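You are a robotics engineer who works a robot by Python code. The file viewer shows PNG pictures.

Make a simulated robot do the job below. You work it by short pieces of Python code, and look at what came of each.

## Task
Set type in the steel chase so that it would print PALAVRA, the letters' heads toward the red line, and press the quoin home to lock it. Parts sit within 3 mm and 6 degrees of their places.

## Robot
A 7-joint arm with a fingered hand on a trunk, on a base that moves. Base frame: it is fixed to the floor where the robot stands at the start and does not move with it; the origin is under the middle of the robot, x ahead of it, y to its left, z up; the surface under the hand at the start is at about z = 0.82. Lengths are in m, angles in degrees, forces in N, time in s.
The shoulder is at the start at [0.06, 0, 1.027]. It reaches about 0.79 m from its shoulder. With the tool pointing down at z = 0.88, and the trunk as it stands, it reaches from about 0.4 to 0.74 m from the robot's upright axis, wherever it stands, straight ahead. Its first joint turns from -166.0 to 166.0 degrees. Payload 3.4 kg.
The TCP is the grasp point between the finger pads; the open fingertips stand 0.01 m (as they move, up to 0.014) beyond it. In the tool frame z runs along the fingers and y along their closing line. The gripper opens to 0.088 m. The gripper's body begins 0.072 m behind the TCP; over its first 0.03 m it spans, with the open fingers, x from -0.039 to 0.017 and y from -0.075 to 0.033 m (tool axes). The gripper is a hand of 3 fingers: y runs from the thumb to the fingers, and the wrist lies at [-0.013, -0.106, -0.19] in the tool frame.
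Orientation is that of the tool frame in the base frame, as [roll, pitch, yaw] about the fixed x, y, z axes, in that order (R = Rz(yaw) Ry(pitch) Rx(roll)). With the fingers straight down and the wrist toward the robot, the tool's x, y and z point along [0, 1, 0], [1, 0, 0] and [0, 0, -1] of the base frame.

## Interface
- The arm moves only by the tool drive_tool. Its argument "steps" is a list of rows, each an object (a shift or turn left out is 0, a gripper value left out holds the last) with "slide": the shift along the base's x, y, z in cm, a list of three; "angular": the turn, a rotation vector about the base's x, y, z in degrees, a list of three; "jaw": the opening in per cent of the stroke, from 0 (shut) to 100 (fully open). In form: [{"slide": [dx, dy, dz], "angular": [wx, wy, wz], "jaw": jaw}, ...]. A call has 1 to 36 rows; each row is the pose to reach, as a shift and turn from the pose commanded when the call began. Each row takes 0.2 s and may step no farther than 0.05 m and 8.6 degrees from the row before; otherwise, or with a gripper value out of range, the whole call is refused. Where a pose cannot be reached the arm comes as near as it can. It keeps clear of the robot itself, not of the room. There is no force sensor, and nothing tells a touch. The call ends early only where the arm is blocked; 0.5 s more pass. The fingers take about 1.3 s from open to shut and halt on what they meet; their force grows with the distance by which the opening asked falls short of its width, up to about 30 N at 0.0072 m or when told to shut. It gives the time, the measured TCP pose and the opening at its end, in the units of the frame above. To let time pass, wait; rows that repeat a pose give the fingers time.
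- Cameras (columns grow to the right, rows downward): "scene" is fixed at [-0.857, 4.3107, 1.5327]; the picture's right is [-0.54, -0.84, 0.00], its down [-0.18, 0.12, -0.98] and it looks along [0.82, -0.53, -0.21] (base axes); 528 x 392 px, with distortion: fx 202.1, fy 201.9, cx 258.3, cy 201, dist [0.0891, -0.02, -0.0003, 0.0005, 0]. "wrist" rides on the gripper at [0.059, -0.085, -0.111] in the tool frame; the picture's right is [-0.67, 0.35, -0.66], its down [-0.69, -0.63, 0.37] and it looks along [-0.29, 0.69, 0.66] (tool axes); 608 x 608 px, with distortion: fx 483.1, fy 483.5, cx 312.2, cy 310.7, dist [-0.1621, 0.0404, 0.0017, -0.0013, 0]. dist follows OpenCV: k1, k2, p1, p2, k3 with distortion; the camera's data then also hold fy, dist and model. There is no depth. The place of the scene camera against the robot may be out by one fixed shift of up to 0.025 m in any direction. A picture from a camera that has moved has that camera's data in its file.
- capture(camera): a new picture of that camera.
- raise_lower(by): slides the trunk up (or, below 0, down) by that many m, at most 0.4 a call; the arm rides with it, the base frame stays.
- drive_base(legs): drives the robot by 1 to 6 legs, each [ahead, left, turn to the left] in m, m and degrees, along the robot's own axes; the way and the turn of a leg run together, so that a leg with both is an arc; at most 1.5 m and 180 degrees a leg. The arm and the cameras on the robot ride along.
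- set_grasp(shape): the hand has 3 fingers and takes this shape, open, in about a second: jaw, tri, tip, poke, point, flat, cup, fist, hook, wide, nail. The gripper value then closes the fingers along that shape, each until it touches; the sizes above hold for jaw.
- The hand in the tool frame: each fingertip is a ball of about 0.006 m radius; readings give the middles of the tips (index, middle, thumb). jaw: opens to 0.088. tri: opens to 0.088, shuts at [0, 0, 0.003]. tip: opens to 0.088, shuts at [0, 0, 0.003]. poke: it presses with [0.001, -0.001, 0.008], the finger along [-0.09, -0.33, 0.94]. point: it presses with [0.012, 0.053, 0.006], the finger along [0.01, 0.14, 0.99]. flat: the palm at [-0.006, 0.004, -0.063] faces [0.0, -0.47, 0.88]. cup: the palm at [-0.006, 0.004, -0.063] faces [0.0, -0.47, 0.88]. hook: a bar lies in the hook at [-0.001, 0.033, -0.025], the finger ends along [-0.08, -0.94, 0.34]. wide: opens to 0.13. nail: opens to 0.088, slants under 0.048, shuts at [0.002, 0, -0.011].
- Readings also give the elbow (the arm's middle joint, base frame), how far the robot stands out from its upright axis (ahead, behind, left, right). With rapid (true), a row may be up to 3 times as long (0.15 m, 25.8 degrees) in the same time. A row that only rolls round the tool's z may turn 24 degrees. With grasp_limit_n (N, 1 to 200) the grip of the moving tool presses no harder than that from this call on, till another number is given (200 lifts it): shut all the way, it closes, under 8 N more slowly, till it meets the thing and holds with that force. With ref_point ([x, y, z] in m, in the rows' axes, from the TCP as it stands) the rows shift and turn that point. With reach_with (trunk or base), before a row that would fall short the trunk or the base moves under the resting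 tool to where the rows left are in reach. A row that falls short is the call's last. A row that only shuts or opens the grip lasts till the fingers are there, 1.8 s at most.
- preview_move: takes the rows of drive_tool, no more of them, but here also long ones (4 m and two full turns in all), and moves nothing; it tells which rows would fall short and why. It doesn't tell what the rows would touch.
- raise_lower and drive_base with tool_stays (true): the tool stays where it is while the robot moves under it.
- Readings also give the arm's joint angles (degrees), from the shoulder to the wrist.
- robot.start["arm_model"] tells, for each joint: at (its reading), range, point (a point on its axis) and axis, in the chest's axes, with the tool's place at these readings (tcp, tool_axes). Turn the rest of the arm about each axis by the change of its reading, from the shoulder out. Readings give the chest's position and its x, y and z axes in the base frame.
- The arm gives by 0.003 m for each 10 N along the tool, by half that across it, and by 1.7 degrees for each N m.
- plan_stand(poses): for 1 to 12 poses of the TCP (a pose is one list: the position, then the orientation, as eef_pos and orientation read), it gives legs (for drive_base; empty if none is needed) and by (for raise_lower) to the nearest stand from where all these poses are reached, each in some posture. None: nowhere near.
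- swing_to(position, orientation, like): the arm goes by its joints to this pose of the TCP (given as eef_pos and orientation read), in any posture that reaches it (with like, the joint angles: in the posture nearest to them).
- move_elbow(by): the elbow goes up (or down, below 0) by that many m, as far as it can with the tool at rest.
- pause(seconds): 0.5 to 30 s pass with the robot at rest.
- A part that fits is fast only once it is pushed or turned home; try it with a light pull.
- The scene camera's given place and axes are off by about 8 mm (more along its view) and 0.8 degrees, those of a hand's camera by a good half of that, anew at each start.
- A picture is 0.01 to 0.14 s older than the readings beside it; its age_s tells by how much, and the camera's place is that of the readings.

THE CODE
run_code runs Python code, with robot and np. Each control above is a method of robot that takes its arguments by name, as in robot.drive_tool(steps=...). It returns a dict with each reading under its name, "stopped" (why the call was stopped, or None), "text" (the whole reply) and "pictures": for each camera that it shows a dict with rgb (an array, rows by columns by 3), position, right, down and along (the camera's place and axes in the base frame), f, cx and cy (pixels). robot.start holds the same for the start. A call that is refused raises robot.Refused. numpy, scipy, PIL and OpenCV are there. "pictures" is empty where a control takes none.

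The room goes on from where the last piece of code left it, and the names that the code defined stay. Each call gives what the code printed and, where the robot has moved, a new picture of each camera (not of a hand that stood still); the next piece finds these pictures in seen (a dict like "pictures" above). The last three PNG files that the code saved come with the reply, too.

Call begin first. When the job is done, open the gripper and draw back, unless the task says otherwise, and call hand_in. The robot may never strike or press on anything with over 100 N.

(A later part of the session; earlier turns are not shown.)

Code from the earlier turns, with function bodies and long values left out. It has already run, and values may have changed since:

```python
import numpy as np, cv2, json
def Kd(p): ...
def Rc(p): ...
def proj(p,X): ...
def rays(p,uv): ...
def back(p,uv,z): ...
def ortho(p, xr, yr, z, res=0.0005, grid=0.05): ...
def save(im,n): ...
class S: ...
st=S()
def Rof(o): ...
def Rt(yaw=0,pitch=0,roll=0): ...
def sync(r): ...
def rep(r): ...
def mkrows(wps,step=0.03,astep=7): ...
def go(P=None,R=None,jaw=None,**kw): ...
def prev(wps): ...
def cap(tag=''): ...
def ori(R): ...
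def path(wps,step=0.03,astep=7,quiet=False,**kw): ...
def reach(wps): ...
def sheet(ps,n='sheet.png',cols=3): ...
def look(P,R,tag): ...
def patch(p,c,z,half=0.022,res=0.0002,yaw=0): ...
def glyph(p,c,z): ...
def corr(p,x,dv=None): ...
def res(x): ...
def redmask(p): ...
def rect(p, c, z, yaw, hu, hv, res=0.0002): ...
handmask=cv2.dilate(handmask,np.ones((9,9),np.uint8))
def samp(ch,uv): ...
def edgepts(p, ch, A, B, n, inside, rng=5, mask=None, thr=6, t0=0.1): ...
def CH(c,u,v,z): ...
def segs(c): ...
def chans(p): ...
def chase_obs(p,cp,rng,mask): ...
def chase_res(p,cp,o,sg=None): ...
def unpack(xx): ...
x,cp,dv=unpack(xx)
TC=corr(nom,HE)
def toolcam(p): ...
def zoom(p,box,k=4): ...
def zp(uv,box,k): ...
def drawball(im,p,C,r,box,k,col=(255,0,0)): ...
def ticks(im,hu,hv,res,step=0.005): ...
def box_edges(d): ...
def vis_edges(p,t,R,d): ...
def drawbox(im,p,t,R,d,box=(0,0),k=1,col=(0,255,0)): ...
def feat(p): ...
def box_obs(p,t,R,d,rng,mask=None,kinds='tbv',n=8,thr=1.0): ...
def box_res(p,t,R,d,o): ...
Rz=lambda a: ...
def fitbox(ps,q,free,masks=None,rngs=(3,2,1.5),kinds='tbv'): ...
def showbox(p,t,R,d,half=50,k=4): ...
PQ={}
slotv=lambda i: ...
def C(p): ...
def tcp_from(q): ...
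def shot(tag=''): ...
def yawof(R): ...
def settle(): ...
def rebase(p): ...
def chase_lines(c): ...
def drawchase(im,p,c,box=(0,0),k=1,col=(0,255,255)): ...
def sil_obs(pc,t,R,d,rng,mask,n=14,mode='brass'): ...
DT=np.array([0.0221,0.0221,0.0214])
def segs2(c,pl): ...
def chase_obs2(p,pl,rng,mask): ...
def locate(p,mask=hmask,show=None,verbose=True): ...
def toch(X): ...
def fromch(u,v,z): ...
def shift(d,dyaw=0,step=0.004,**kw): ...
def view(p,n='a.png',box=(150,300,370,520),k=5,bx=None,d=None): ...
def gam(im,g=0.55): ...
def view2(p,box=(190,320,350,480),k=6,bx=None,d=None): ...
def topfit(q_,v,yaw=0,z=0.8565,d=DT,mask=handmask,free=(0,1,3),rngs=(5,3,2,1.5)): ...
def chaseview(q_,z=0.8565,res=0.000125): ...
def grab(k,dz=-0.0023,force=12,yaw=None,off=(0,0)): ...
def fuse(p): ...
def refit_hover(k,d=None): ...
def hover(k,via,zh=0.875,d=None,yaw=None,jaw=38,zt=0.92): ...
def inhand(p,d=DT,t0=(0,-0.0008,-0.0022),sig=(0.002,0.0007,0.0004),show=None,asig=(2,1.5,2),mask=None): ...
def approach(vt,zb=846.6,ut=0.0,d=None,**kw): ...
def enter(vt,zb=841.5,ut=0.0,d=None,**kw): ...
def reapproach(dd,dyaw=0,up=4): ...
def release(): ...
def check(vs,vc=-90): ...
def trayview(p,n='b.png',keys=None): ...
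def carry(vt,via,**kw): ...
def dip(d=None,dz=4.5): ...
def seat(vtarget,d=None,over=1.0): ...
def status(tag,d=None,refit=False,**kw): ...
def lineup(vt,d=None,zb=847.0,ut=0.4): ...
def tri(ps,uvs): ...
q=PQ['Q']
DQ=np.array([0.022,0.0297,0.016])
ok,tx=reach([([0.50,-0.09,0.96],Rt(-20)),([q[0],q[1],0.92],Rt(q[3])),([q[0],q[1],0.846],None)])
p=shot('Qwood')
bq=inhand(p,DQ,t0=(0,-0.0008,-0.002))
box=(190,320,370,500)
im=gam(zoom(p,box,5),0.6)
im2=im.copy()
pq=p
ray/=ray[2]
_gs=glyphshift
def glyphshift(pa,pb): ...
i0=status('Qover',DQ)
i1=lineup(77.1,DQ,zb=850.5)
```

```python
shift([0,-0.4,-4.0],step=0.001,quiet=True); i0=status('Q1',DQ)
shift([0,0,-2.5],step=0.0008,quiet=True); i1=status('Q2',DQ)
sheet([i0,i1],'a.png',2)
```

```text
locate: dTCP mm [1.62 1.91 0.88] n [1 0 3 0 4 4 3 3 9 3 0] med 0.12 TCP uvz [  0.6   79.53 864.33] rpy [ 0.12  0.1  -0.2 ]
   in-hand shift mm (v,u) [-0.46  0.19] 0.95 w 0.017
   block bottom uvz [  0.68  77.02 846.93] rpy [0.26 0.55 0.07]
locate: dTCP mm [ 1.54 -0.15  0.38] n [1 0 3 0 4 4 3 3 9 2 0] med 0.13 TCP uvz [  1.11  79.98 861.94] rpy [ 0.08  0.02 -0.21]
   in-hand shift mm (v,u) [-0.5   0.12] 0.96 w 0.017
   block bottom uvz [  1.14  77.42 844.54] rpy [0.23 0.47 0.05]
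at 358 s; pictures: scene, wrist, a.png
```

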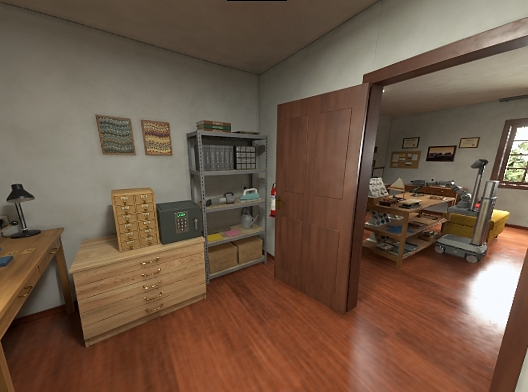

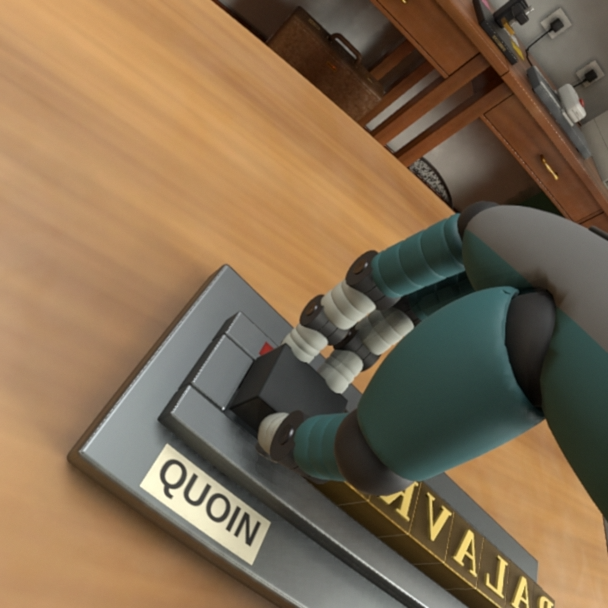

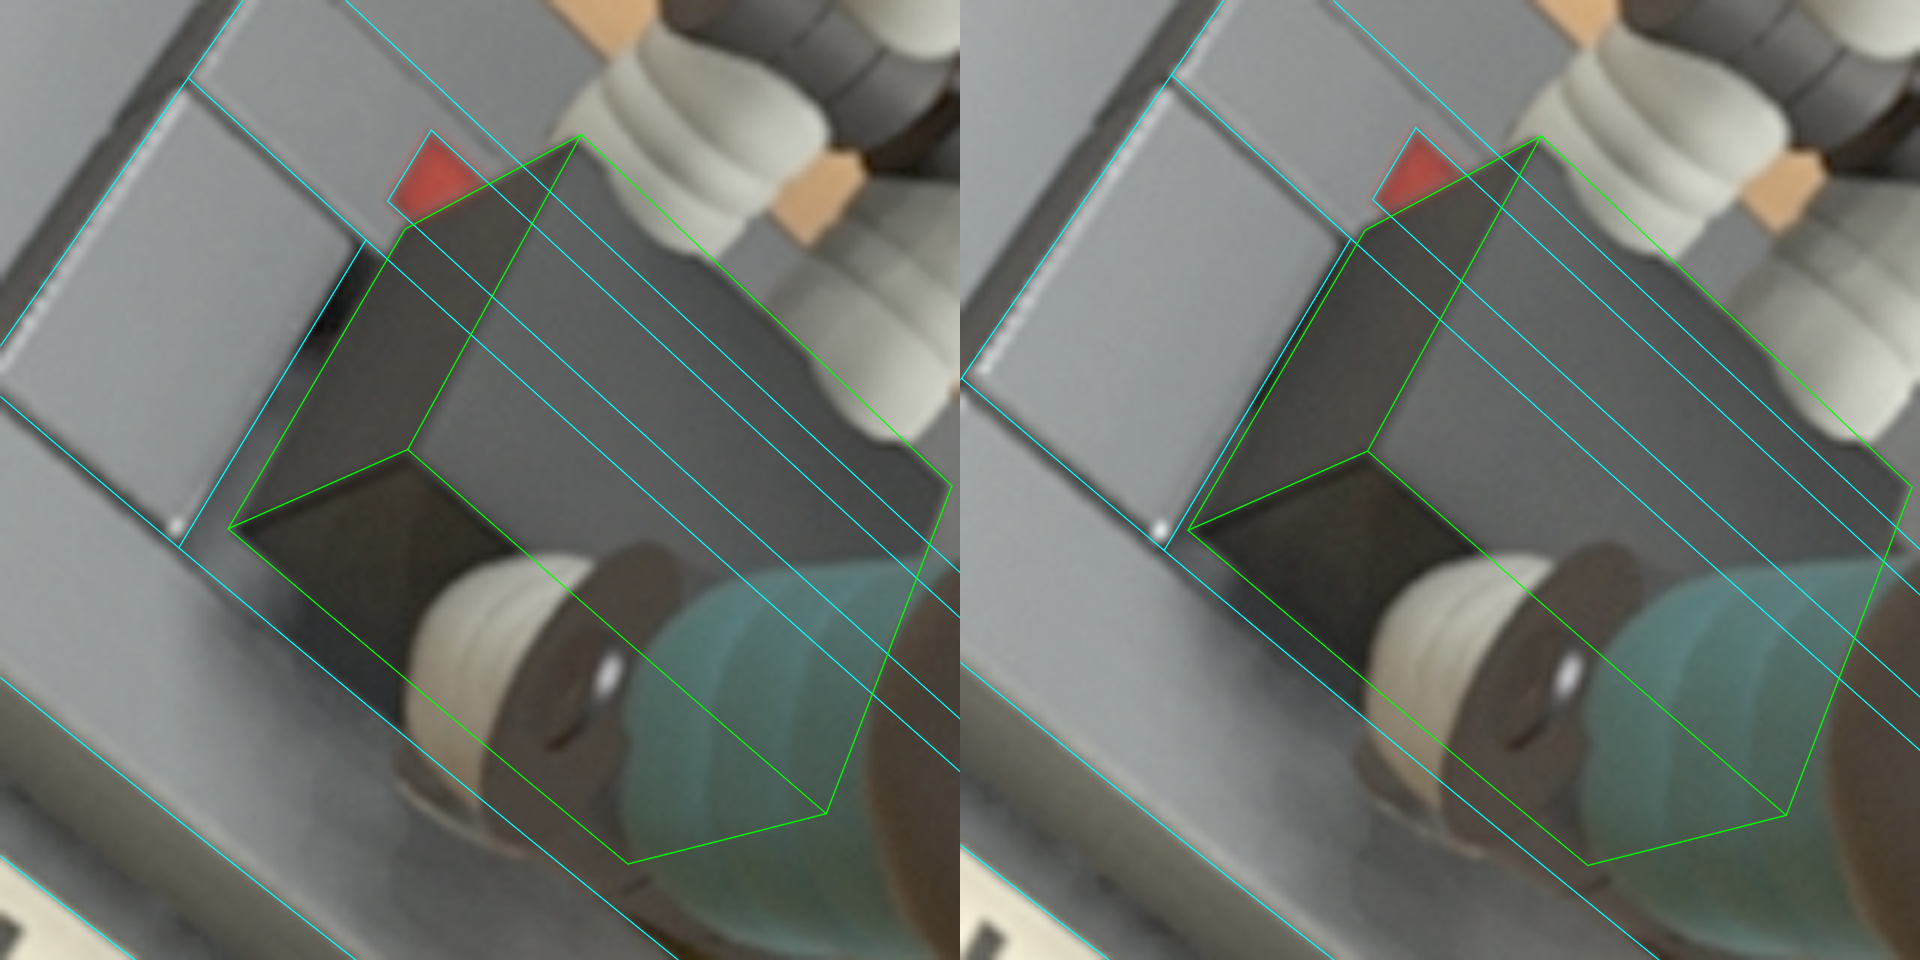

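```python
shift([-0.4,-0.9,-0.5],step=0.0006,quiet=True)
shift([0,0,-2.0],step=0.0007,quiet=True); i0=status('Q3',DQ)
shift([0,0,-2.0],step=0.0007,quiet=True); i1=status('Q4',DQ); print(st.r['fingertips'])
sheet([i0,i1],'a.png',2)
```

```text
locate: dTCP mm [ 0.28 -0.03  0.46] n [1 0 3 0 4 4 3 3 9 2 0] med 0.15 TCP uvz [  0.95  78.69 859.32] rpy [ 0.06  0.   -0.21]
   in-hand shift mm (v,u) [-0.54  0.26] 0.95 w 0.017
   block bottom uvz [  1.12  76.09 841.92] rpy [0.21 0.46 0.06]
locate: dTCP mm [ 1.08 -0.44 -0.  ] n [2 0 3 0 4 4 3 3 9 2 0] med 0.15 TCP uvz [  0.48  79.64 857.3 ] rpy [ 0.09 -0.03 -0.25]
   in-hand shift mm (v,u) [-0.43  0.47] 0.94 w 0.0168
   block bottom uvz [  0.87  77.16 839.9 ] rpy [0.24 0.42 0.01]
[[0.0078, 0.0145, 0.0036], [-0.0074, 0.0142, 0.0031], [0.0004, -0.0162, 0.0019]]
at 361 s; pictures: scene, wrist, a.png
```

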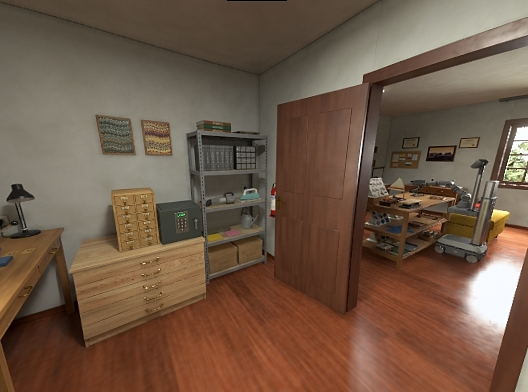

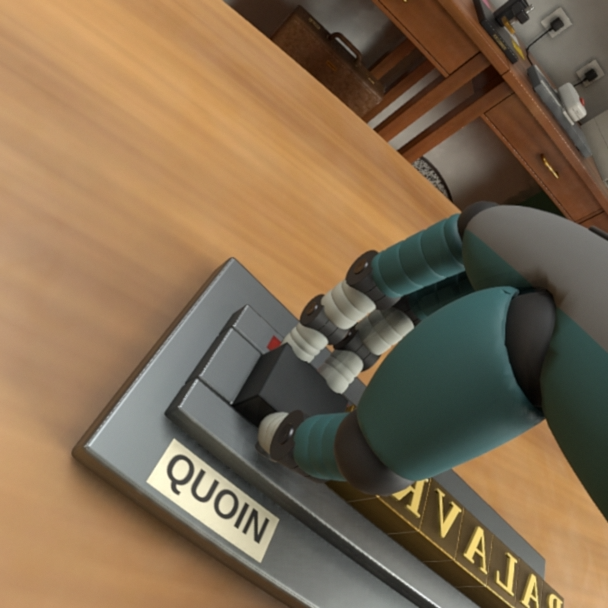

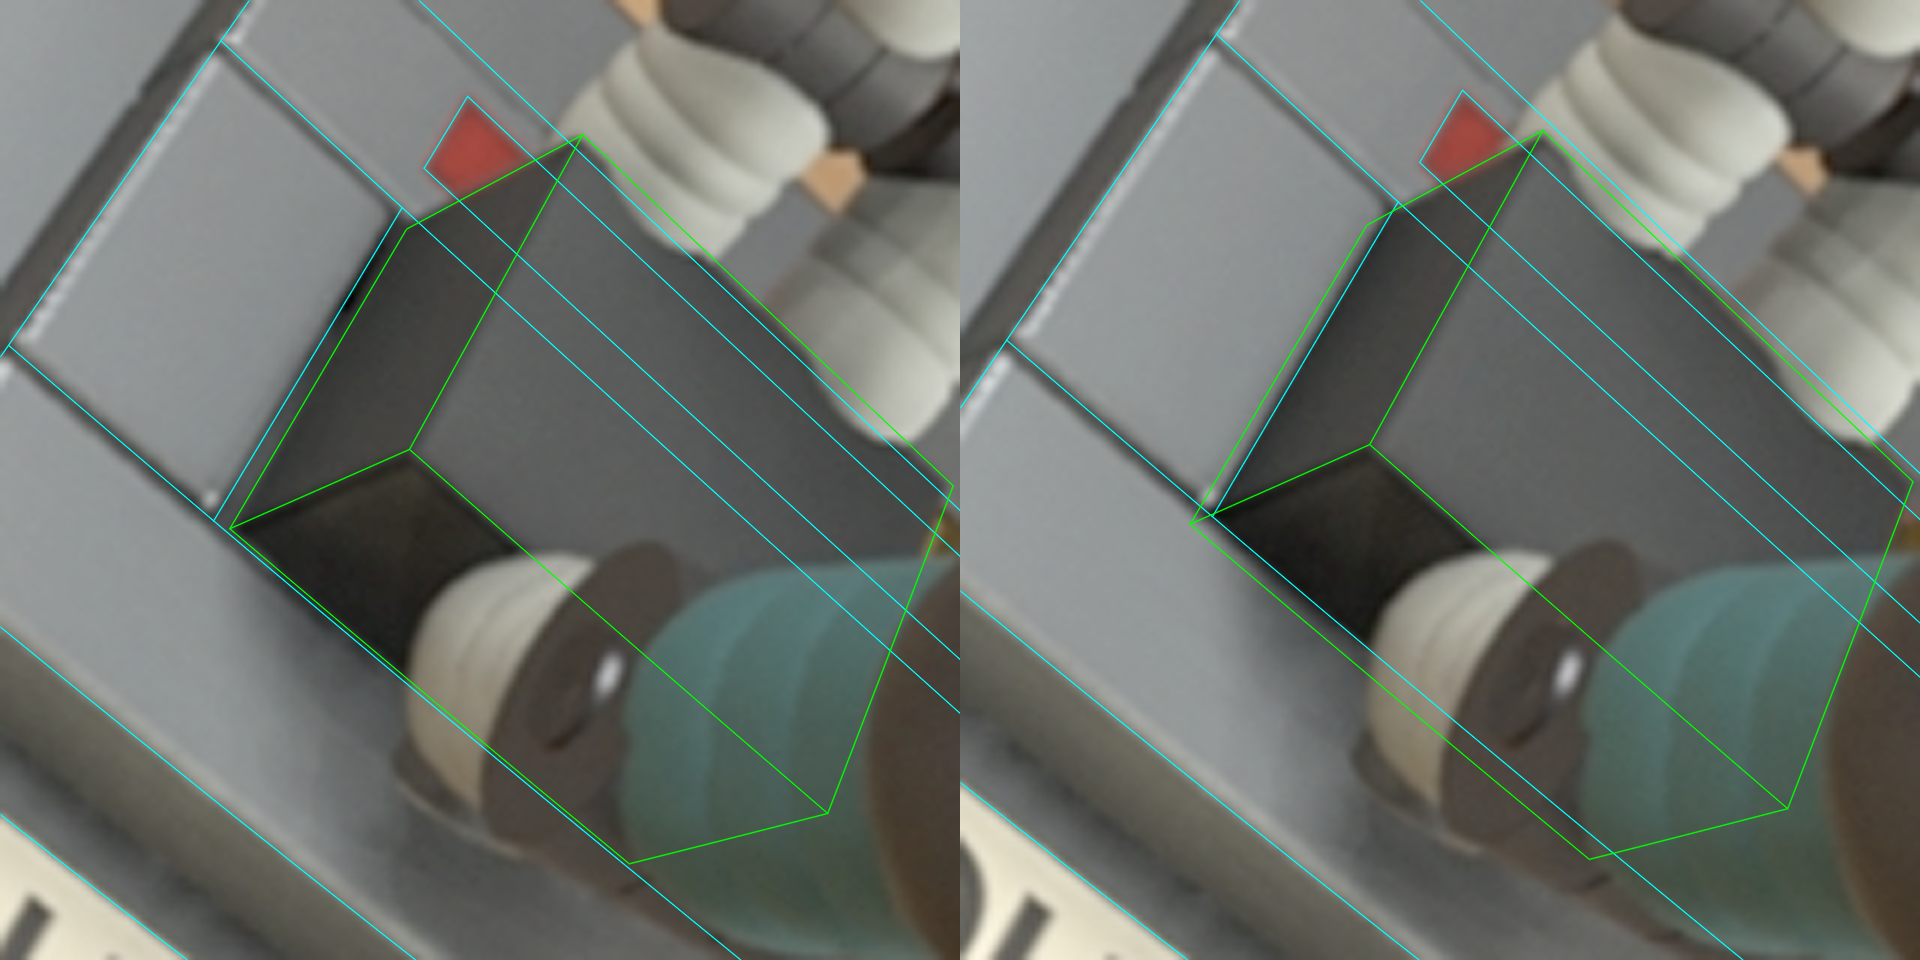

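```python
shift([0,0,-1.0],step=0.0005,quiet=True); i0=status('Q5',DQ)
go(st.pos,st.R,jaw=36,quiet=True); i1=status('Q6',DQ)
shift([0,0,30],step=0.006,quiet=True)
sheet([i0,i1],'a.png',2)
def qviews(tag):
    out=[]
    for P,R in [(fromch(-30,15,915),Rt(cp[2],15)),(fromch(-40,60,895),Rt(cp[2]-25,-10))]:
        ok,tx=reach([(P,R)]); assert ok,tx
        path([(np.r_[st.pos[:2],max(st.pos[2],0.905)],None),(P,R,100)],step=0.015,astep=3,quiet=True); robot.pause(seconds=1.0)
        p=shot(tag); out.append(locate(p,handmask)[0])
    return out
QV1=qviews('qv1')
def qfit(Q,z0=0.854,n='b.png'):
    qq=[*fromch(0,77,0)[:2],z0,cp[2],*DQ]
    qq,e,n_=fitbox(Q,qq,[0,1,2,3],rngs=(8,5,3,2),kinds='t'); print('quoin uvz',(toch(qq[:3])*1000).round(2),'yaw',round(qq[3]-cp[2],2),round(e,2),n_)
    ims=[]
    for p in Q:
        c=proj(p,qq[:3])[0].round().astype(int); c=np.clip(c,80,528); box=(c[0]-80,c[1]-80,c[0]+80,c[1]+80)
        im=gam(zoom(p,box,6),0.65); drawbox(im,p,qq[:3],Rz(qq[3]),[DQ[0],DQ[1],qq[2]-0.8447],box,6); ims.append(im)
    sheet(ims,n,2); return qq
qq1=qfit(QV1)
```

```text
locate: dTCP mm [0.99 0.47 0.98] n [2 0 3 0 4 4 3 3 9 2 0] med 0.14 TCP uvz [  0.66  79.15 856.04] rpy [ 0.06 -0.07 -0.27]
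   in-hand shift mm (v,u) [-0.43  0.47] 0.94 w 0.0168
   block bottom uvz [  1.06  76.66 838.64] rpy [0.21 0.38 0.  ]
locate: dTCP mm [0.86 0.32 0.71] n [1 0 3 0 4 4 3 3 9 2 0] med 0.12 TCP uvz [  0.23  78.76 856.17] rpy [ 0.05 -0.07 -0.26]
   in-hand shift mm (v,u) [0. 0.] 0.85 w 0.0293
   block bottom uvz [  0.16  76.69 838.77] rpy [0.19 0.39 0.  ]
locate: dTCP mm [ 0.76 -0.32 -0.23] n [29  6  3  0  4  4  3  3 21  7 13] med 0.09 TCP uvz [-28.63  15.21 915.71] rpy [ 0.17 14.8  -0.13]
locate: dTCP mm [ 0.88  0.29 -0.84] n [13  0  3  0  4  4  3  3 23  3  0] med 0.21 TCP uvz [-38.63  59.78 894.74] rpy [  0.12 -10.2  -25.03]
quoin uvz [  0.48  76.97 853.35] yaw 0.05 0.23 52
at 374 s; pictures: scene, wrist, a.png, b.png
```

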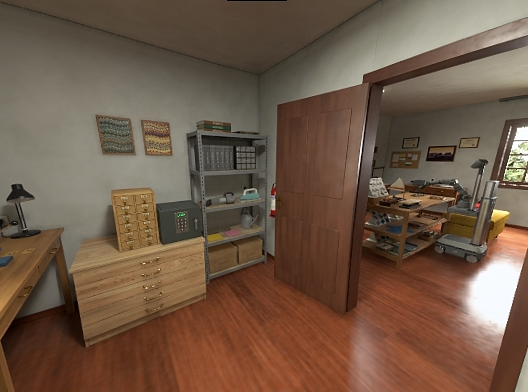

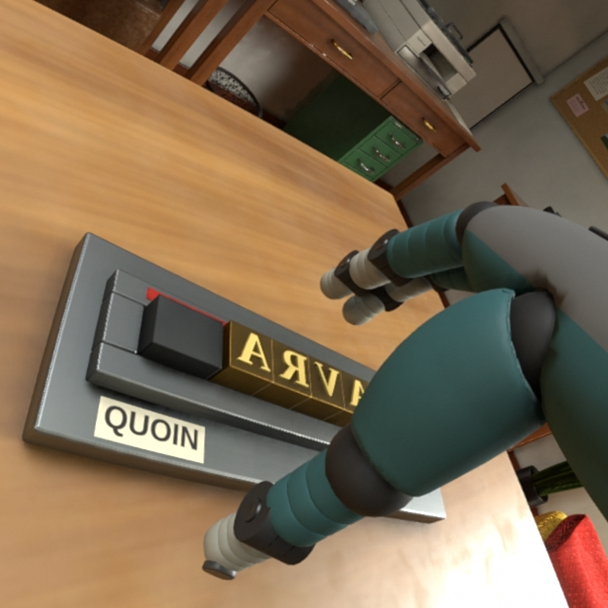

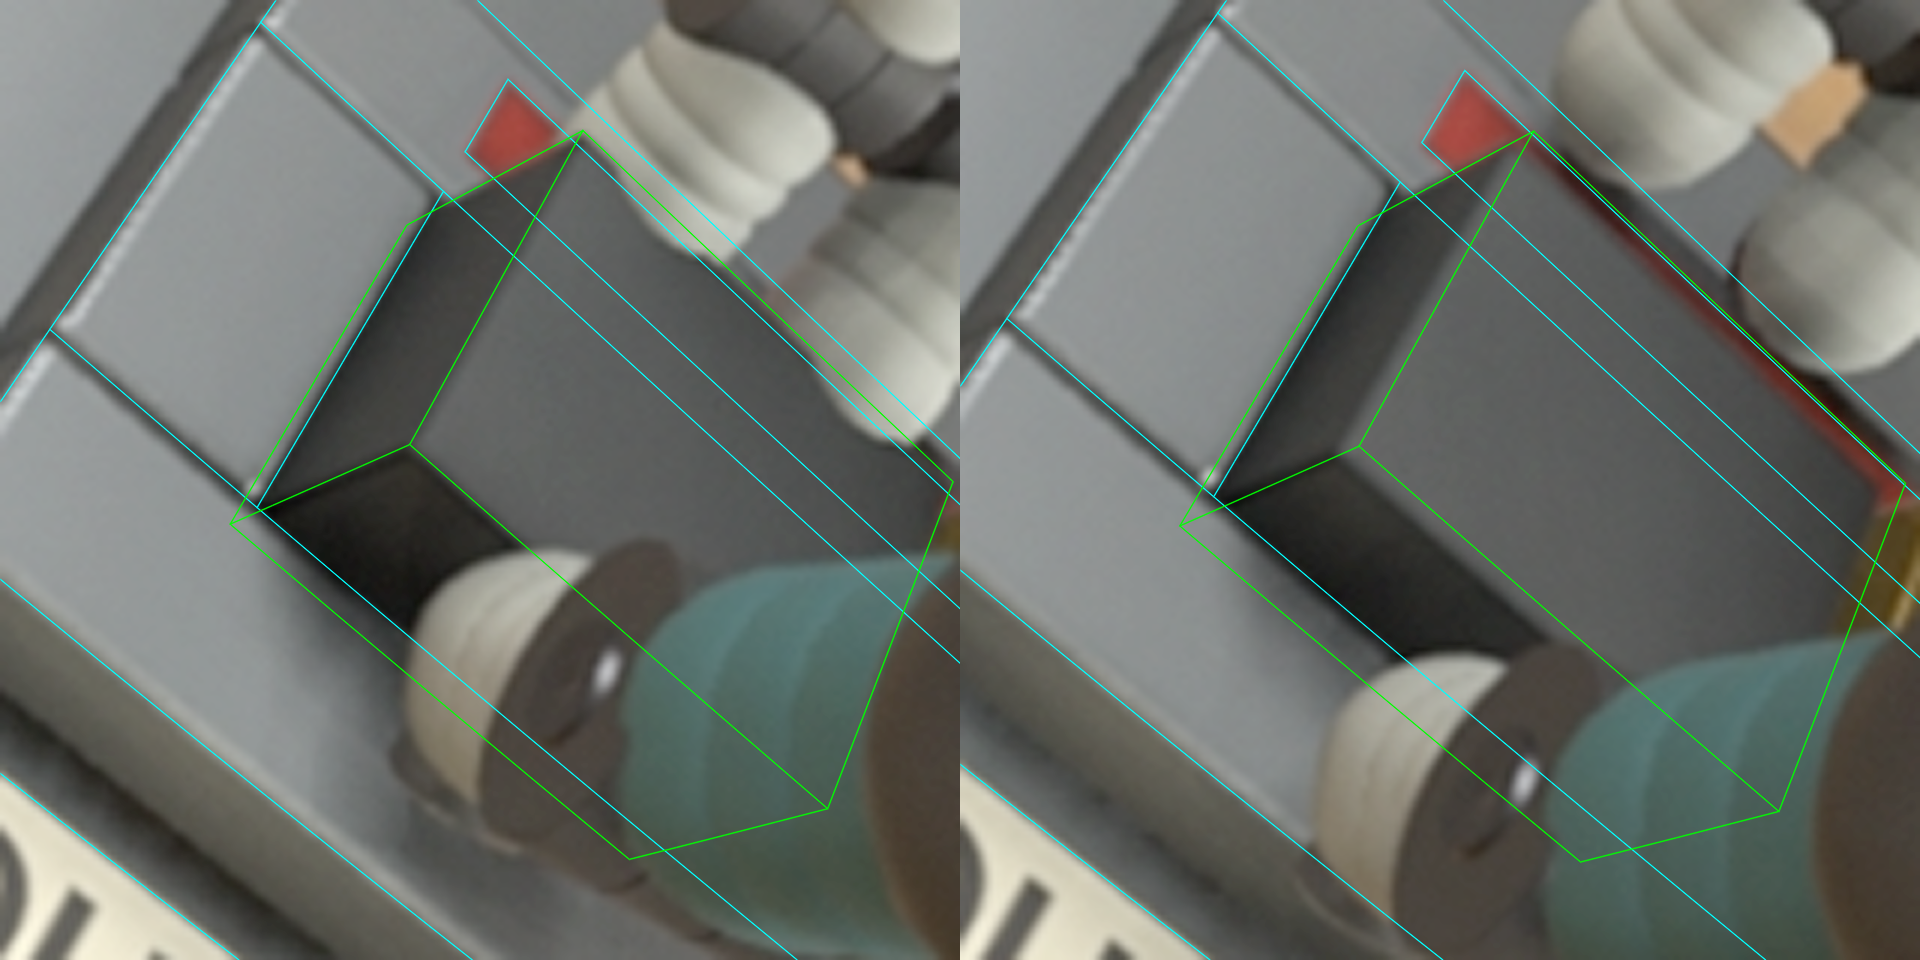

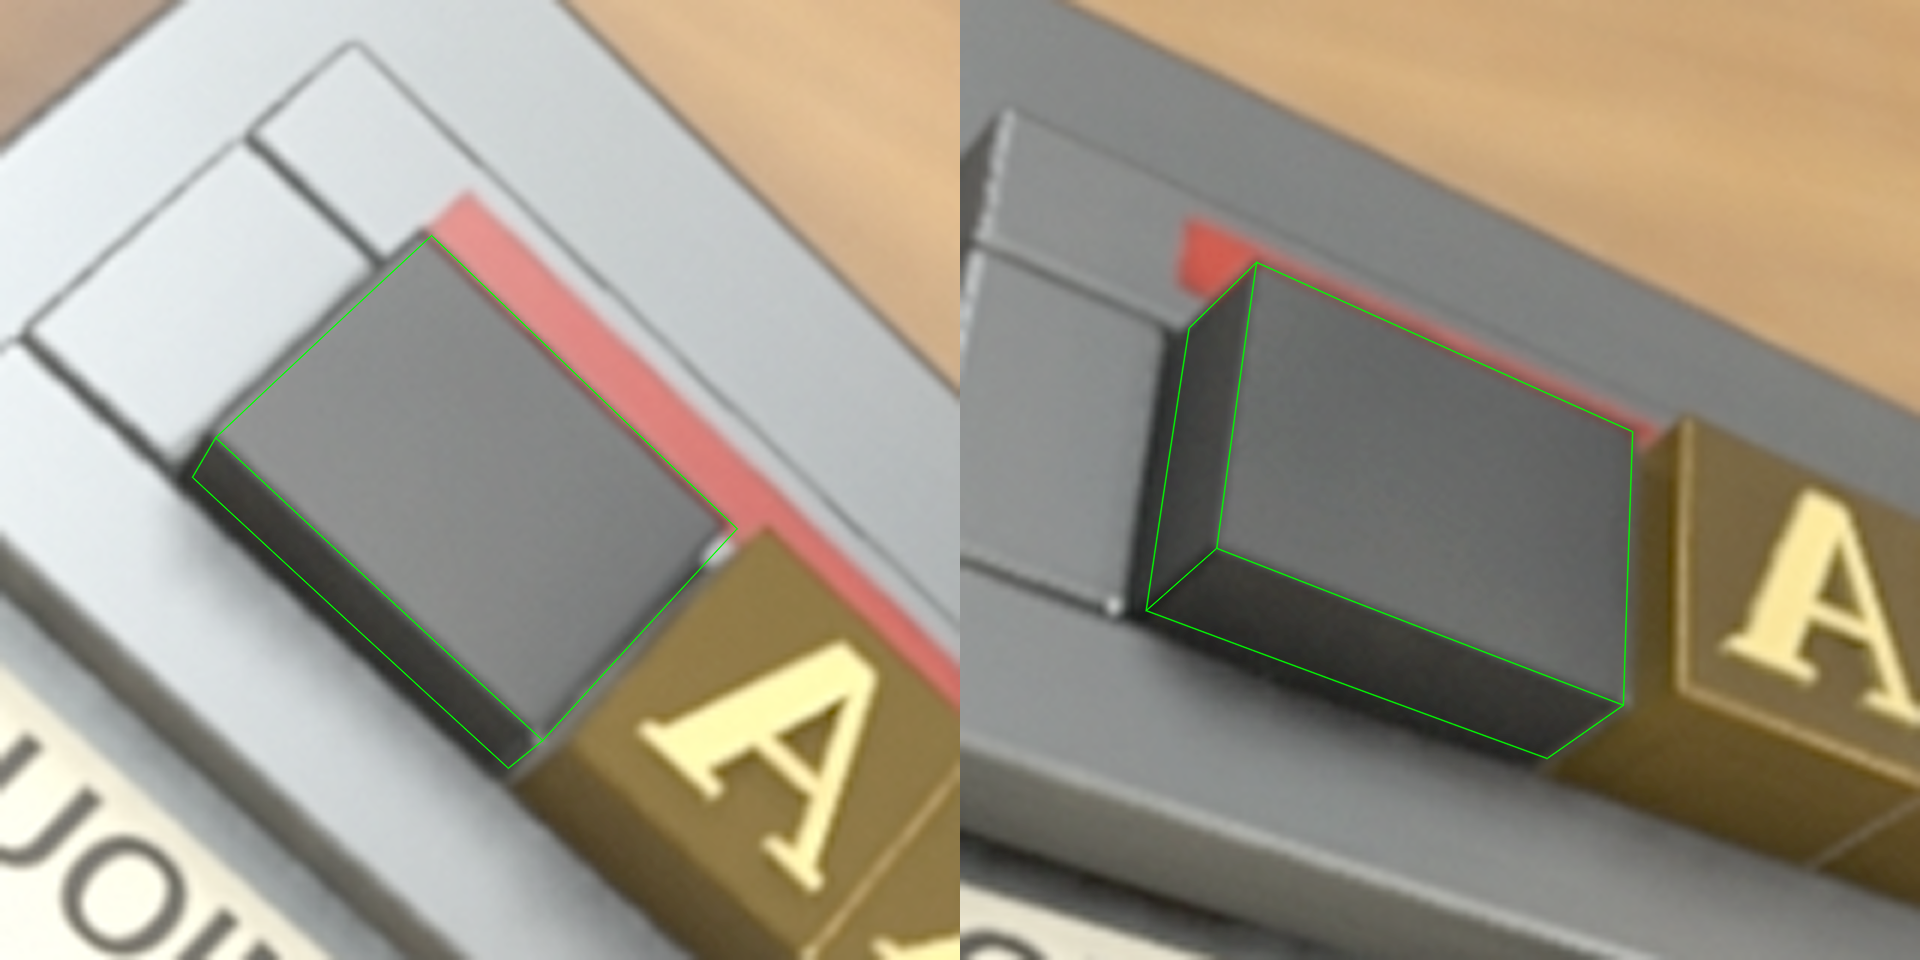

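```python
qa=[*fromch(0,50.2,0)[:2],0.857,cp[2],*DT]; qa,e,n_=fitbox(QV1,qa,[0,1,2,3],rngs=(5,3,2),kinds='t'); print('A top',toch(qa[:3])*1000)
go(fromch(-10,77,915),Rt(cp[2]),quiet=True,step=0.015,astep=3)
r=robot.set_grasp(shape='poke'); print(r['text'])
go(fromch(1.4,76.3,875),step=0.008)
p=shot('poke0'); q_,t,R=locate(p)
print([ (toch(t+R.apply(f))*1000).round(1) for f in st.r['fingertips']], (toch(t+R.apply([0.001,-0.001,0.008]))*1000).round(1))
box=(150,280,400,530); im=gam(zoom(q_,box,4),0.7); drawchase(im,q_,cp,box,4); drawbox(im,q_,qq1[:3],Rz(qq1[3]),[0.022,0.0297,0.008],box,4)
for f in st.r['fingertips']: drawball(im,TC,np.array(f),0.006,box,4)
save(im,'a.png')
```

```text
A top [ -0.2271  50.6005 858.066 ]
time: 380.2
eef_pos: [0.6637, -0.0031, 0.9156]
orientation: [-179.9, -0.1, 73.4]
grip_width: 0.0001
shape: poke
fingertips: [[0.0007, 0.0026, 0.003], [-0.0074, -0.0033, -0.0366], [0.0105, 0.0022, -0.0333]]
joint angles: [-4.5, 37.9, -5.4, 55.9, -9.3, 51.4, 21.5]
elbow: [0.2458, 0.0117, 1.0909]
trunk travel left (down, up): [-0.38, 0.21]
robot x, y, heading: [-0.0032, -0.0027, 0.1]
stands out: [0.7, 0.245, 0.238, 0.237]
chest position: [-0.0007, -0.0002, 0.9071]
chest axes: [[1.0, 0.0, 0.0], [0.0, 1.0, -0.0006], [0.0, 0.0006, 1.0]]
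t 381.9 pos [0.6736, -0.0098, 0.8758] ori [-179.9, -0.1, 73.4] w 0.0001 stopped None q [-3.9, 41.2, -5.6, 57.7, -9.3, 46.2, 21.9]
   err mm [ 0.4 -1.7  0.8] deg [0.12 0.07 0.28]
locate: dTCP mm [1.42 0.46 0.18] n [ 0  0  3  0  4  4  3  3 12  2  0] med 0.11 TCP uvz [  3.21  75.86 876.3 ] rpy [0.09 0.24 0.21]
[array([  2.6,  78.2, 874.2]), array([  0.5,  67.8, 916.2]), array([  0.7,  81.4, 910.6])] [  2.2  76.9 868.3]
at 382 s; pictures: scene, wrist, a.png
```

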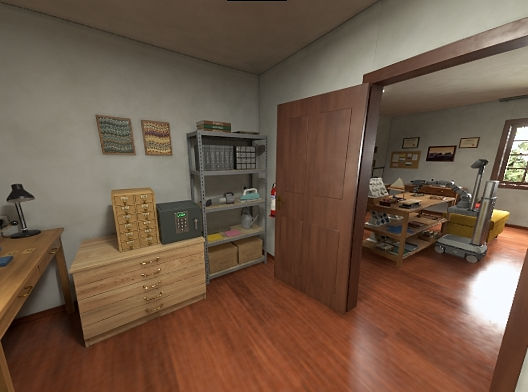

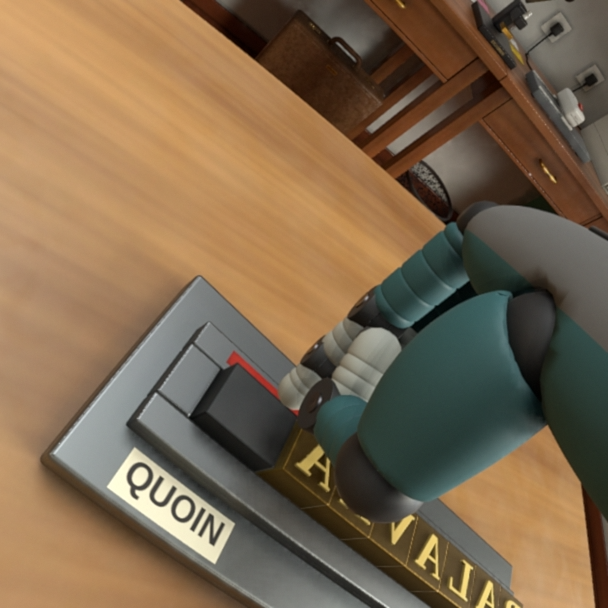

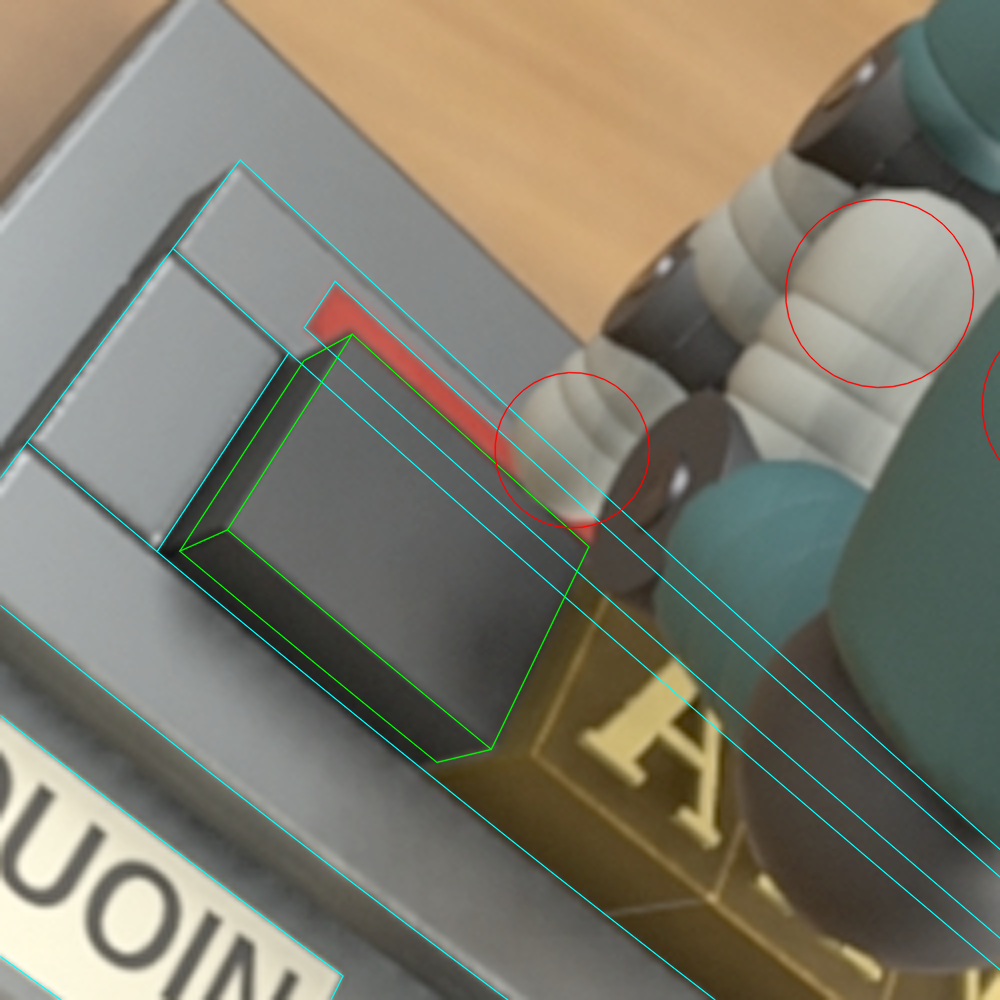

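```python
shift([-2.0,-0.7,-12],step=0.003,quiet=True)
def pstat(tag):
    p=shot(tag); q_,t,R=locate(p,verbose=False); f=st.r['fingertips'][0]
    print(tag,'aim z %.1f'%(st.pos[2]*1000),'TCP uvz',(toch(t)*1000).round(1),'eef z',st.r['eef_pos'][2],'tip',f,'tip uvz',(toch(t+R.apply(f))*1000).round(1),'pitch',(yawof(R)-[0,0,cp[2]]).round(2))
    box=(190,320,350,480); im=gam(zoom(q_,box,5),0.7); drawbox(im,q_,qq1[:3],Rz(qq1[3]),[0.022,0.0297,0.008],box,5); return im
ims=[pstat('p0')]
for i in range(3):
    shift([0,0,-4 if i==0 else -3],step=0.001,quiet=True); assert st.ok; ims.append(pstat('p%d'%(i+1)))
sheet(ims,'a.png',2)
```

```text
p0 aim z 863.0 TCP uvz [  1.4  75.9 863.8] eef z 0.8652 tip [0.0023, -0.0006, 0.0021] tip uvz [  0.8  78.2 861.7] pitch [0.07 0.2  0.26]
p1 aim z 859.0 TCP uvz [  0.6  76.1 863. ] eef z 0.8623 tip [0.0018, 0.0006, 0.0018] tip uvz [  1.2  77.9 861.2] pitch [ 0.23 -0.18  0.27]
p2 aim z 856.0 TCP uvz [  2.5  76.2 862.6] eef z 0.8633 tip [0.0014, -0.0005, 0.0016] tip uvz [  2.   77.7 861. ] pitch [ 0.32 -0.35  0.22]
p3 aim z 853.0 TCP uvz [  2.2  75.7 859.2] eef z 0.8593 tip [0.0033, -0.0096, -0.0029] tip uvz [ -7.4  79.  862.1] pitch [ 0.29 -0.01  0.19]
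at 387 s; pictures: scene, wrist, a.png
```

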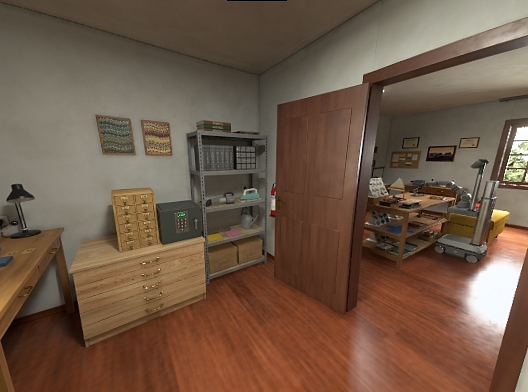

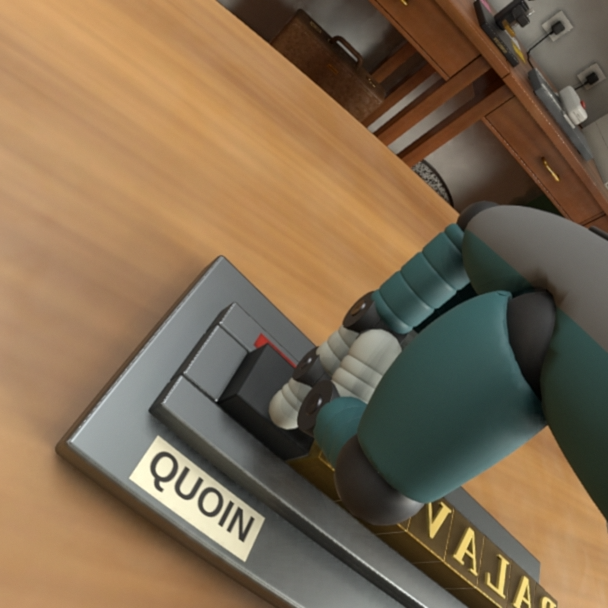

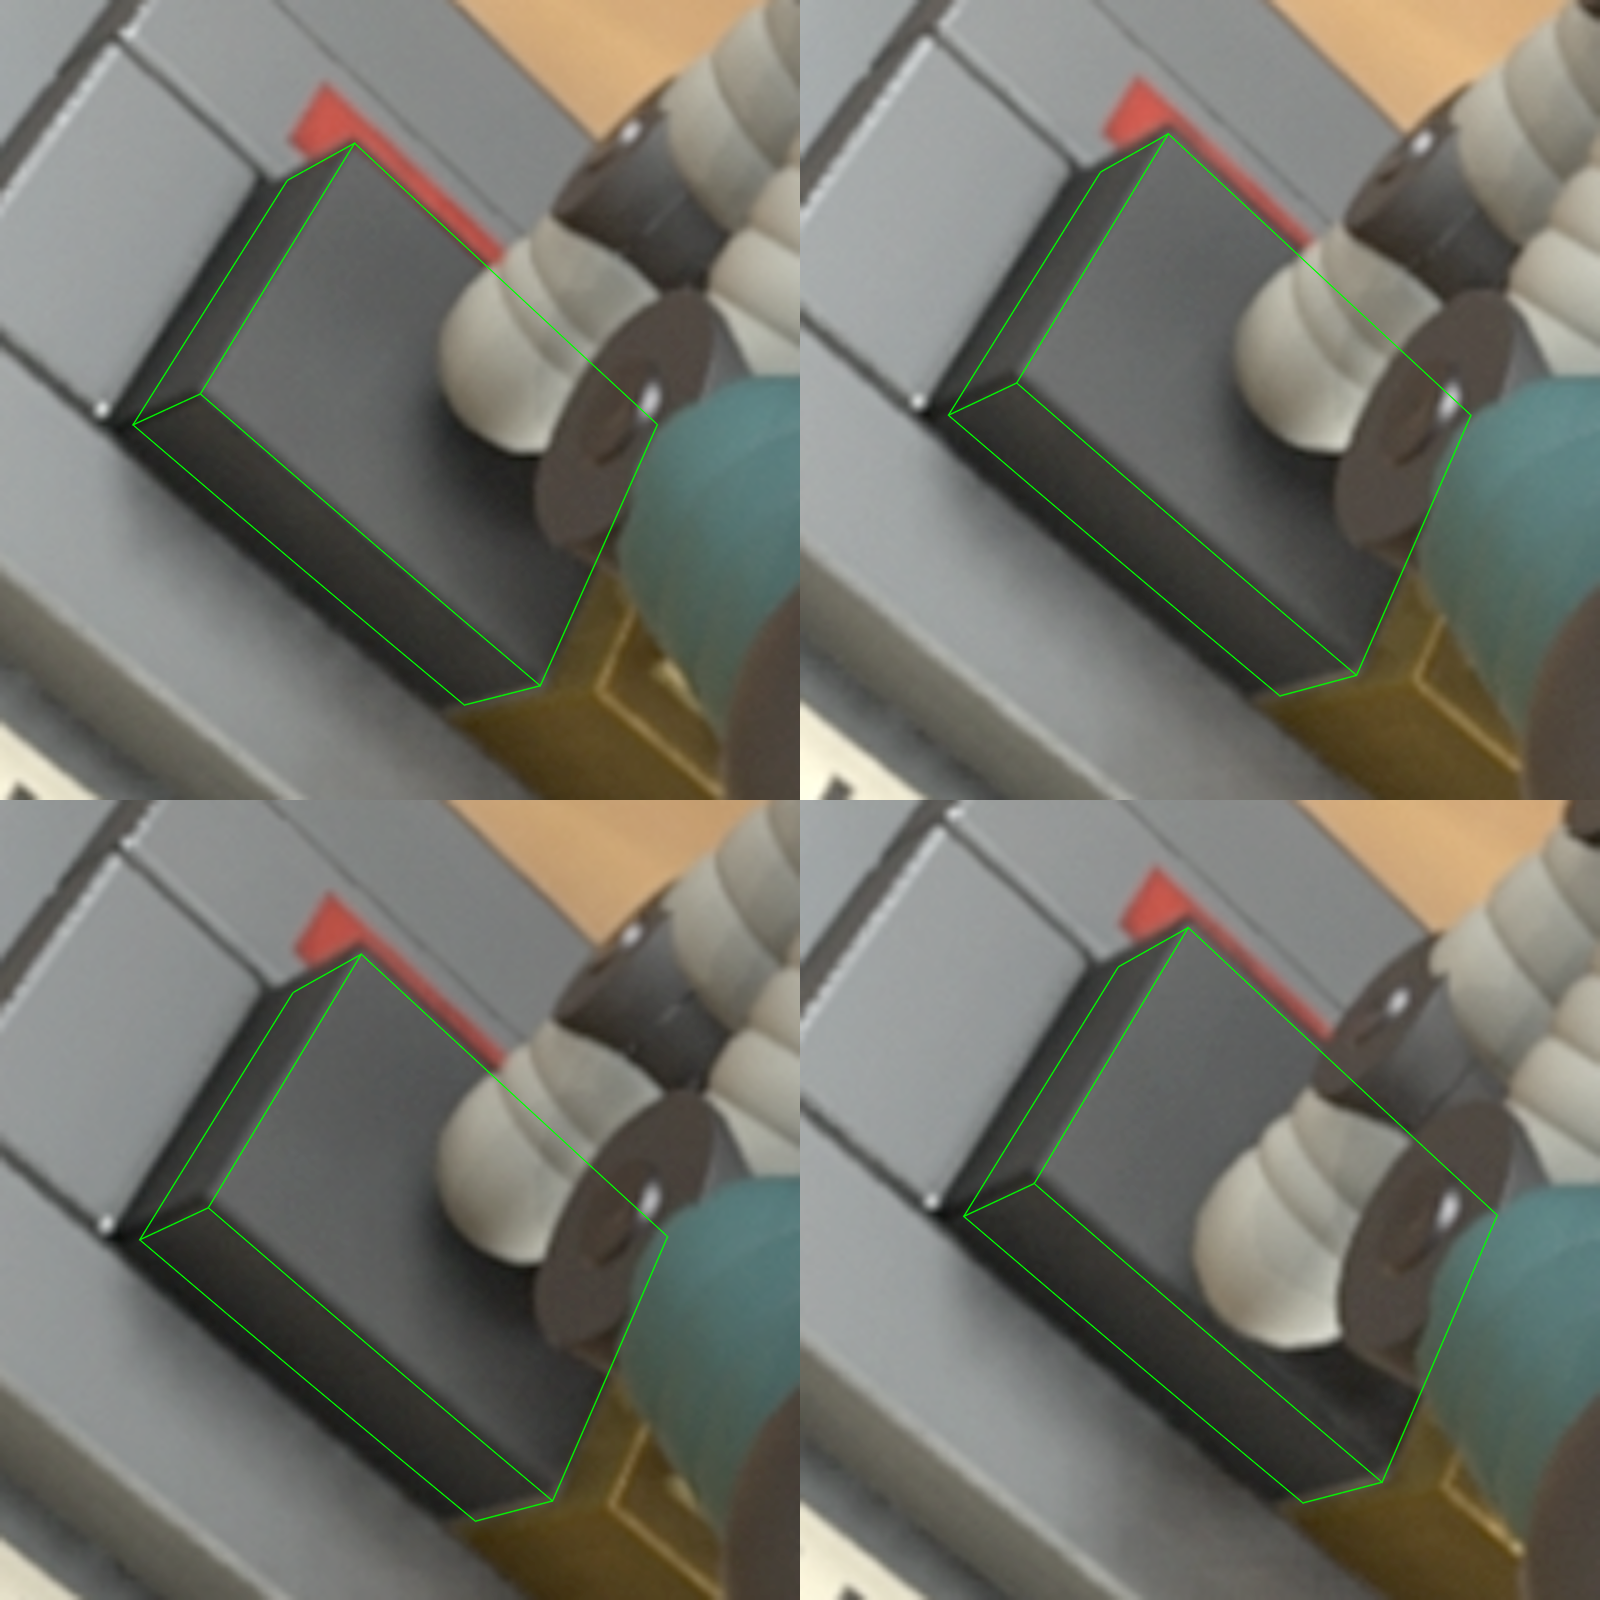

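```python
shift([0,0,14],step=0.002,quiet=True); shift([0,0,35],step=0.01,quiet=True)
r=robot.set_grasp(shape='tri'); print(r['fingertips'])
QV2=qviews('qv2'); qq2=qfit(QV2)
qa=[*fromch(0,50.2,0)[:2],0.857,cp[2],*DT]; qa,e,n_=fitbox(QV2,qa,[0,1,2,3],rngs=(5,3,2),kinds='t'); print('A top',toch(qa[:3])*1000)
def qrect(p,z): return ticks(gam(rect(p,fromch(0,70,0)[:2],z,cp[2],0.022,0.04,0.0001)[0],0.65),0.022,0.04,0.0001)
sheet([qrect(p,0.8535) for p in (QV1[0],QV1[1],QV2[0],QV2[1])],'a.png',2)
```

```text
[[0.0056, 0.0435, 0.0039], [-0.0084, 0.0431, 0.0042], [0.0006, -0.0468, 0.0024]]
locate: dTCP mm [ 1.59 -0.85  0.59] n [29  5  3  0  3  4  3  3 21  7 13] med 0.11 TCP uvz [-29.67  14.06 915.4 ] rpy [ 0.07 14.93  0.19]
locate: dTCP mm [ 0.56 -0.2   0.46] n [ 7  0  3  0  4  4  3  3 23  3  0] med 0.11 TCP uvz [-38.16  60.09 894.46] rpy [  0.02 -10.16 -25.11]
quoin uvz [ -0.31  78.1  855.32] yaw -0.05 0.21 63
A top [ -0.3215  50.6787 858.1667]
at 402 s; pictures: scene, wrist, b.png, a.png
```

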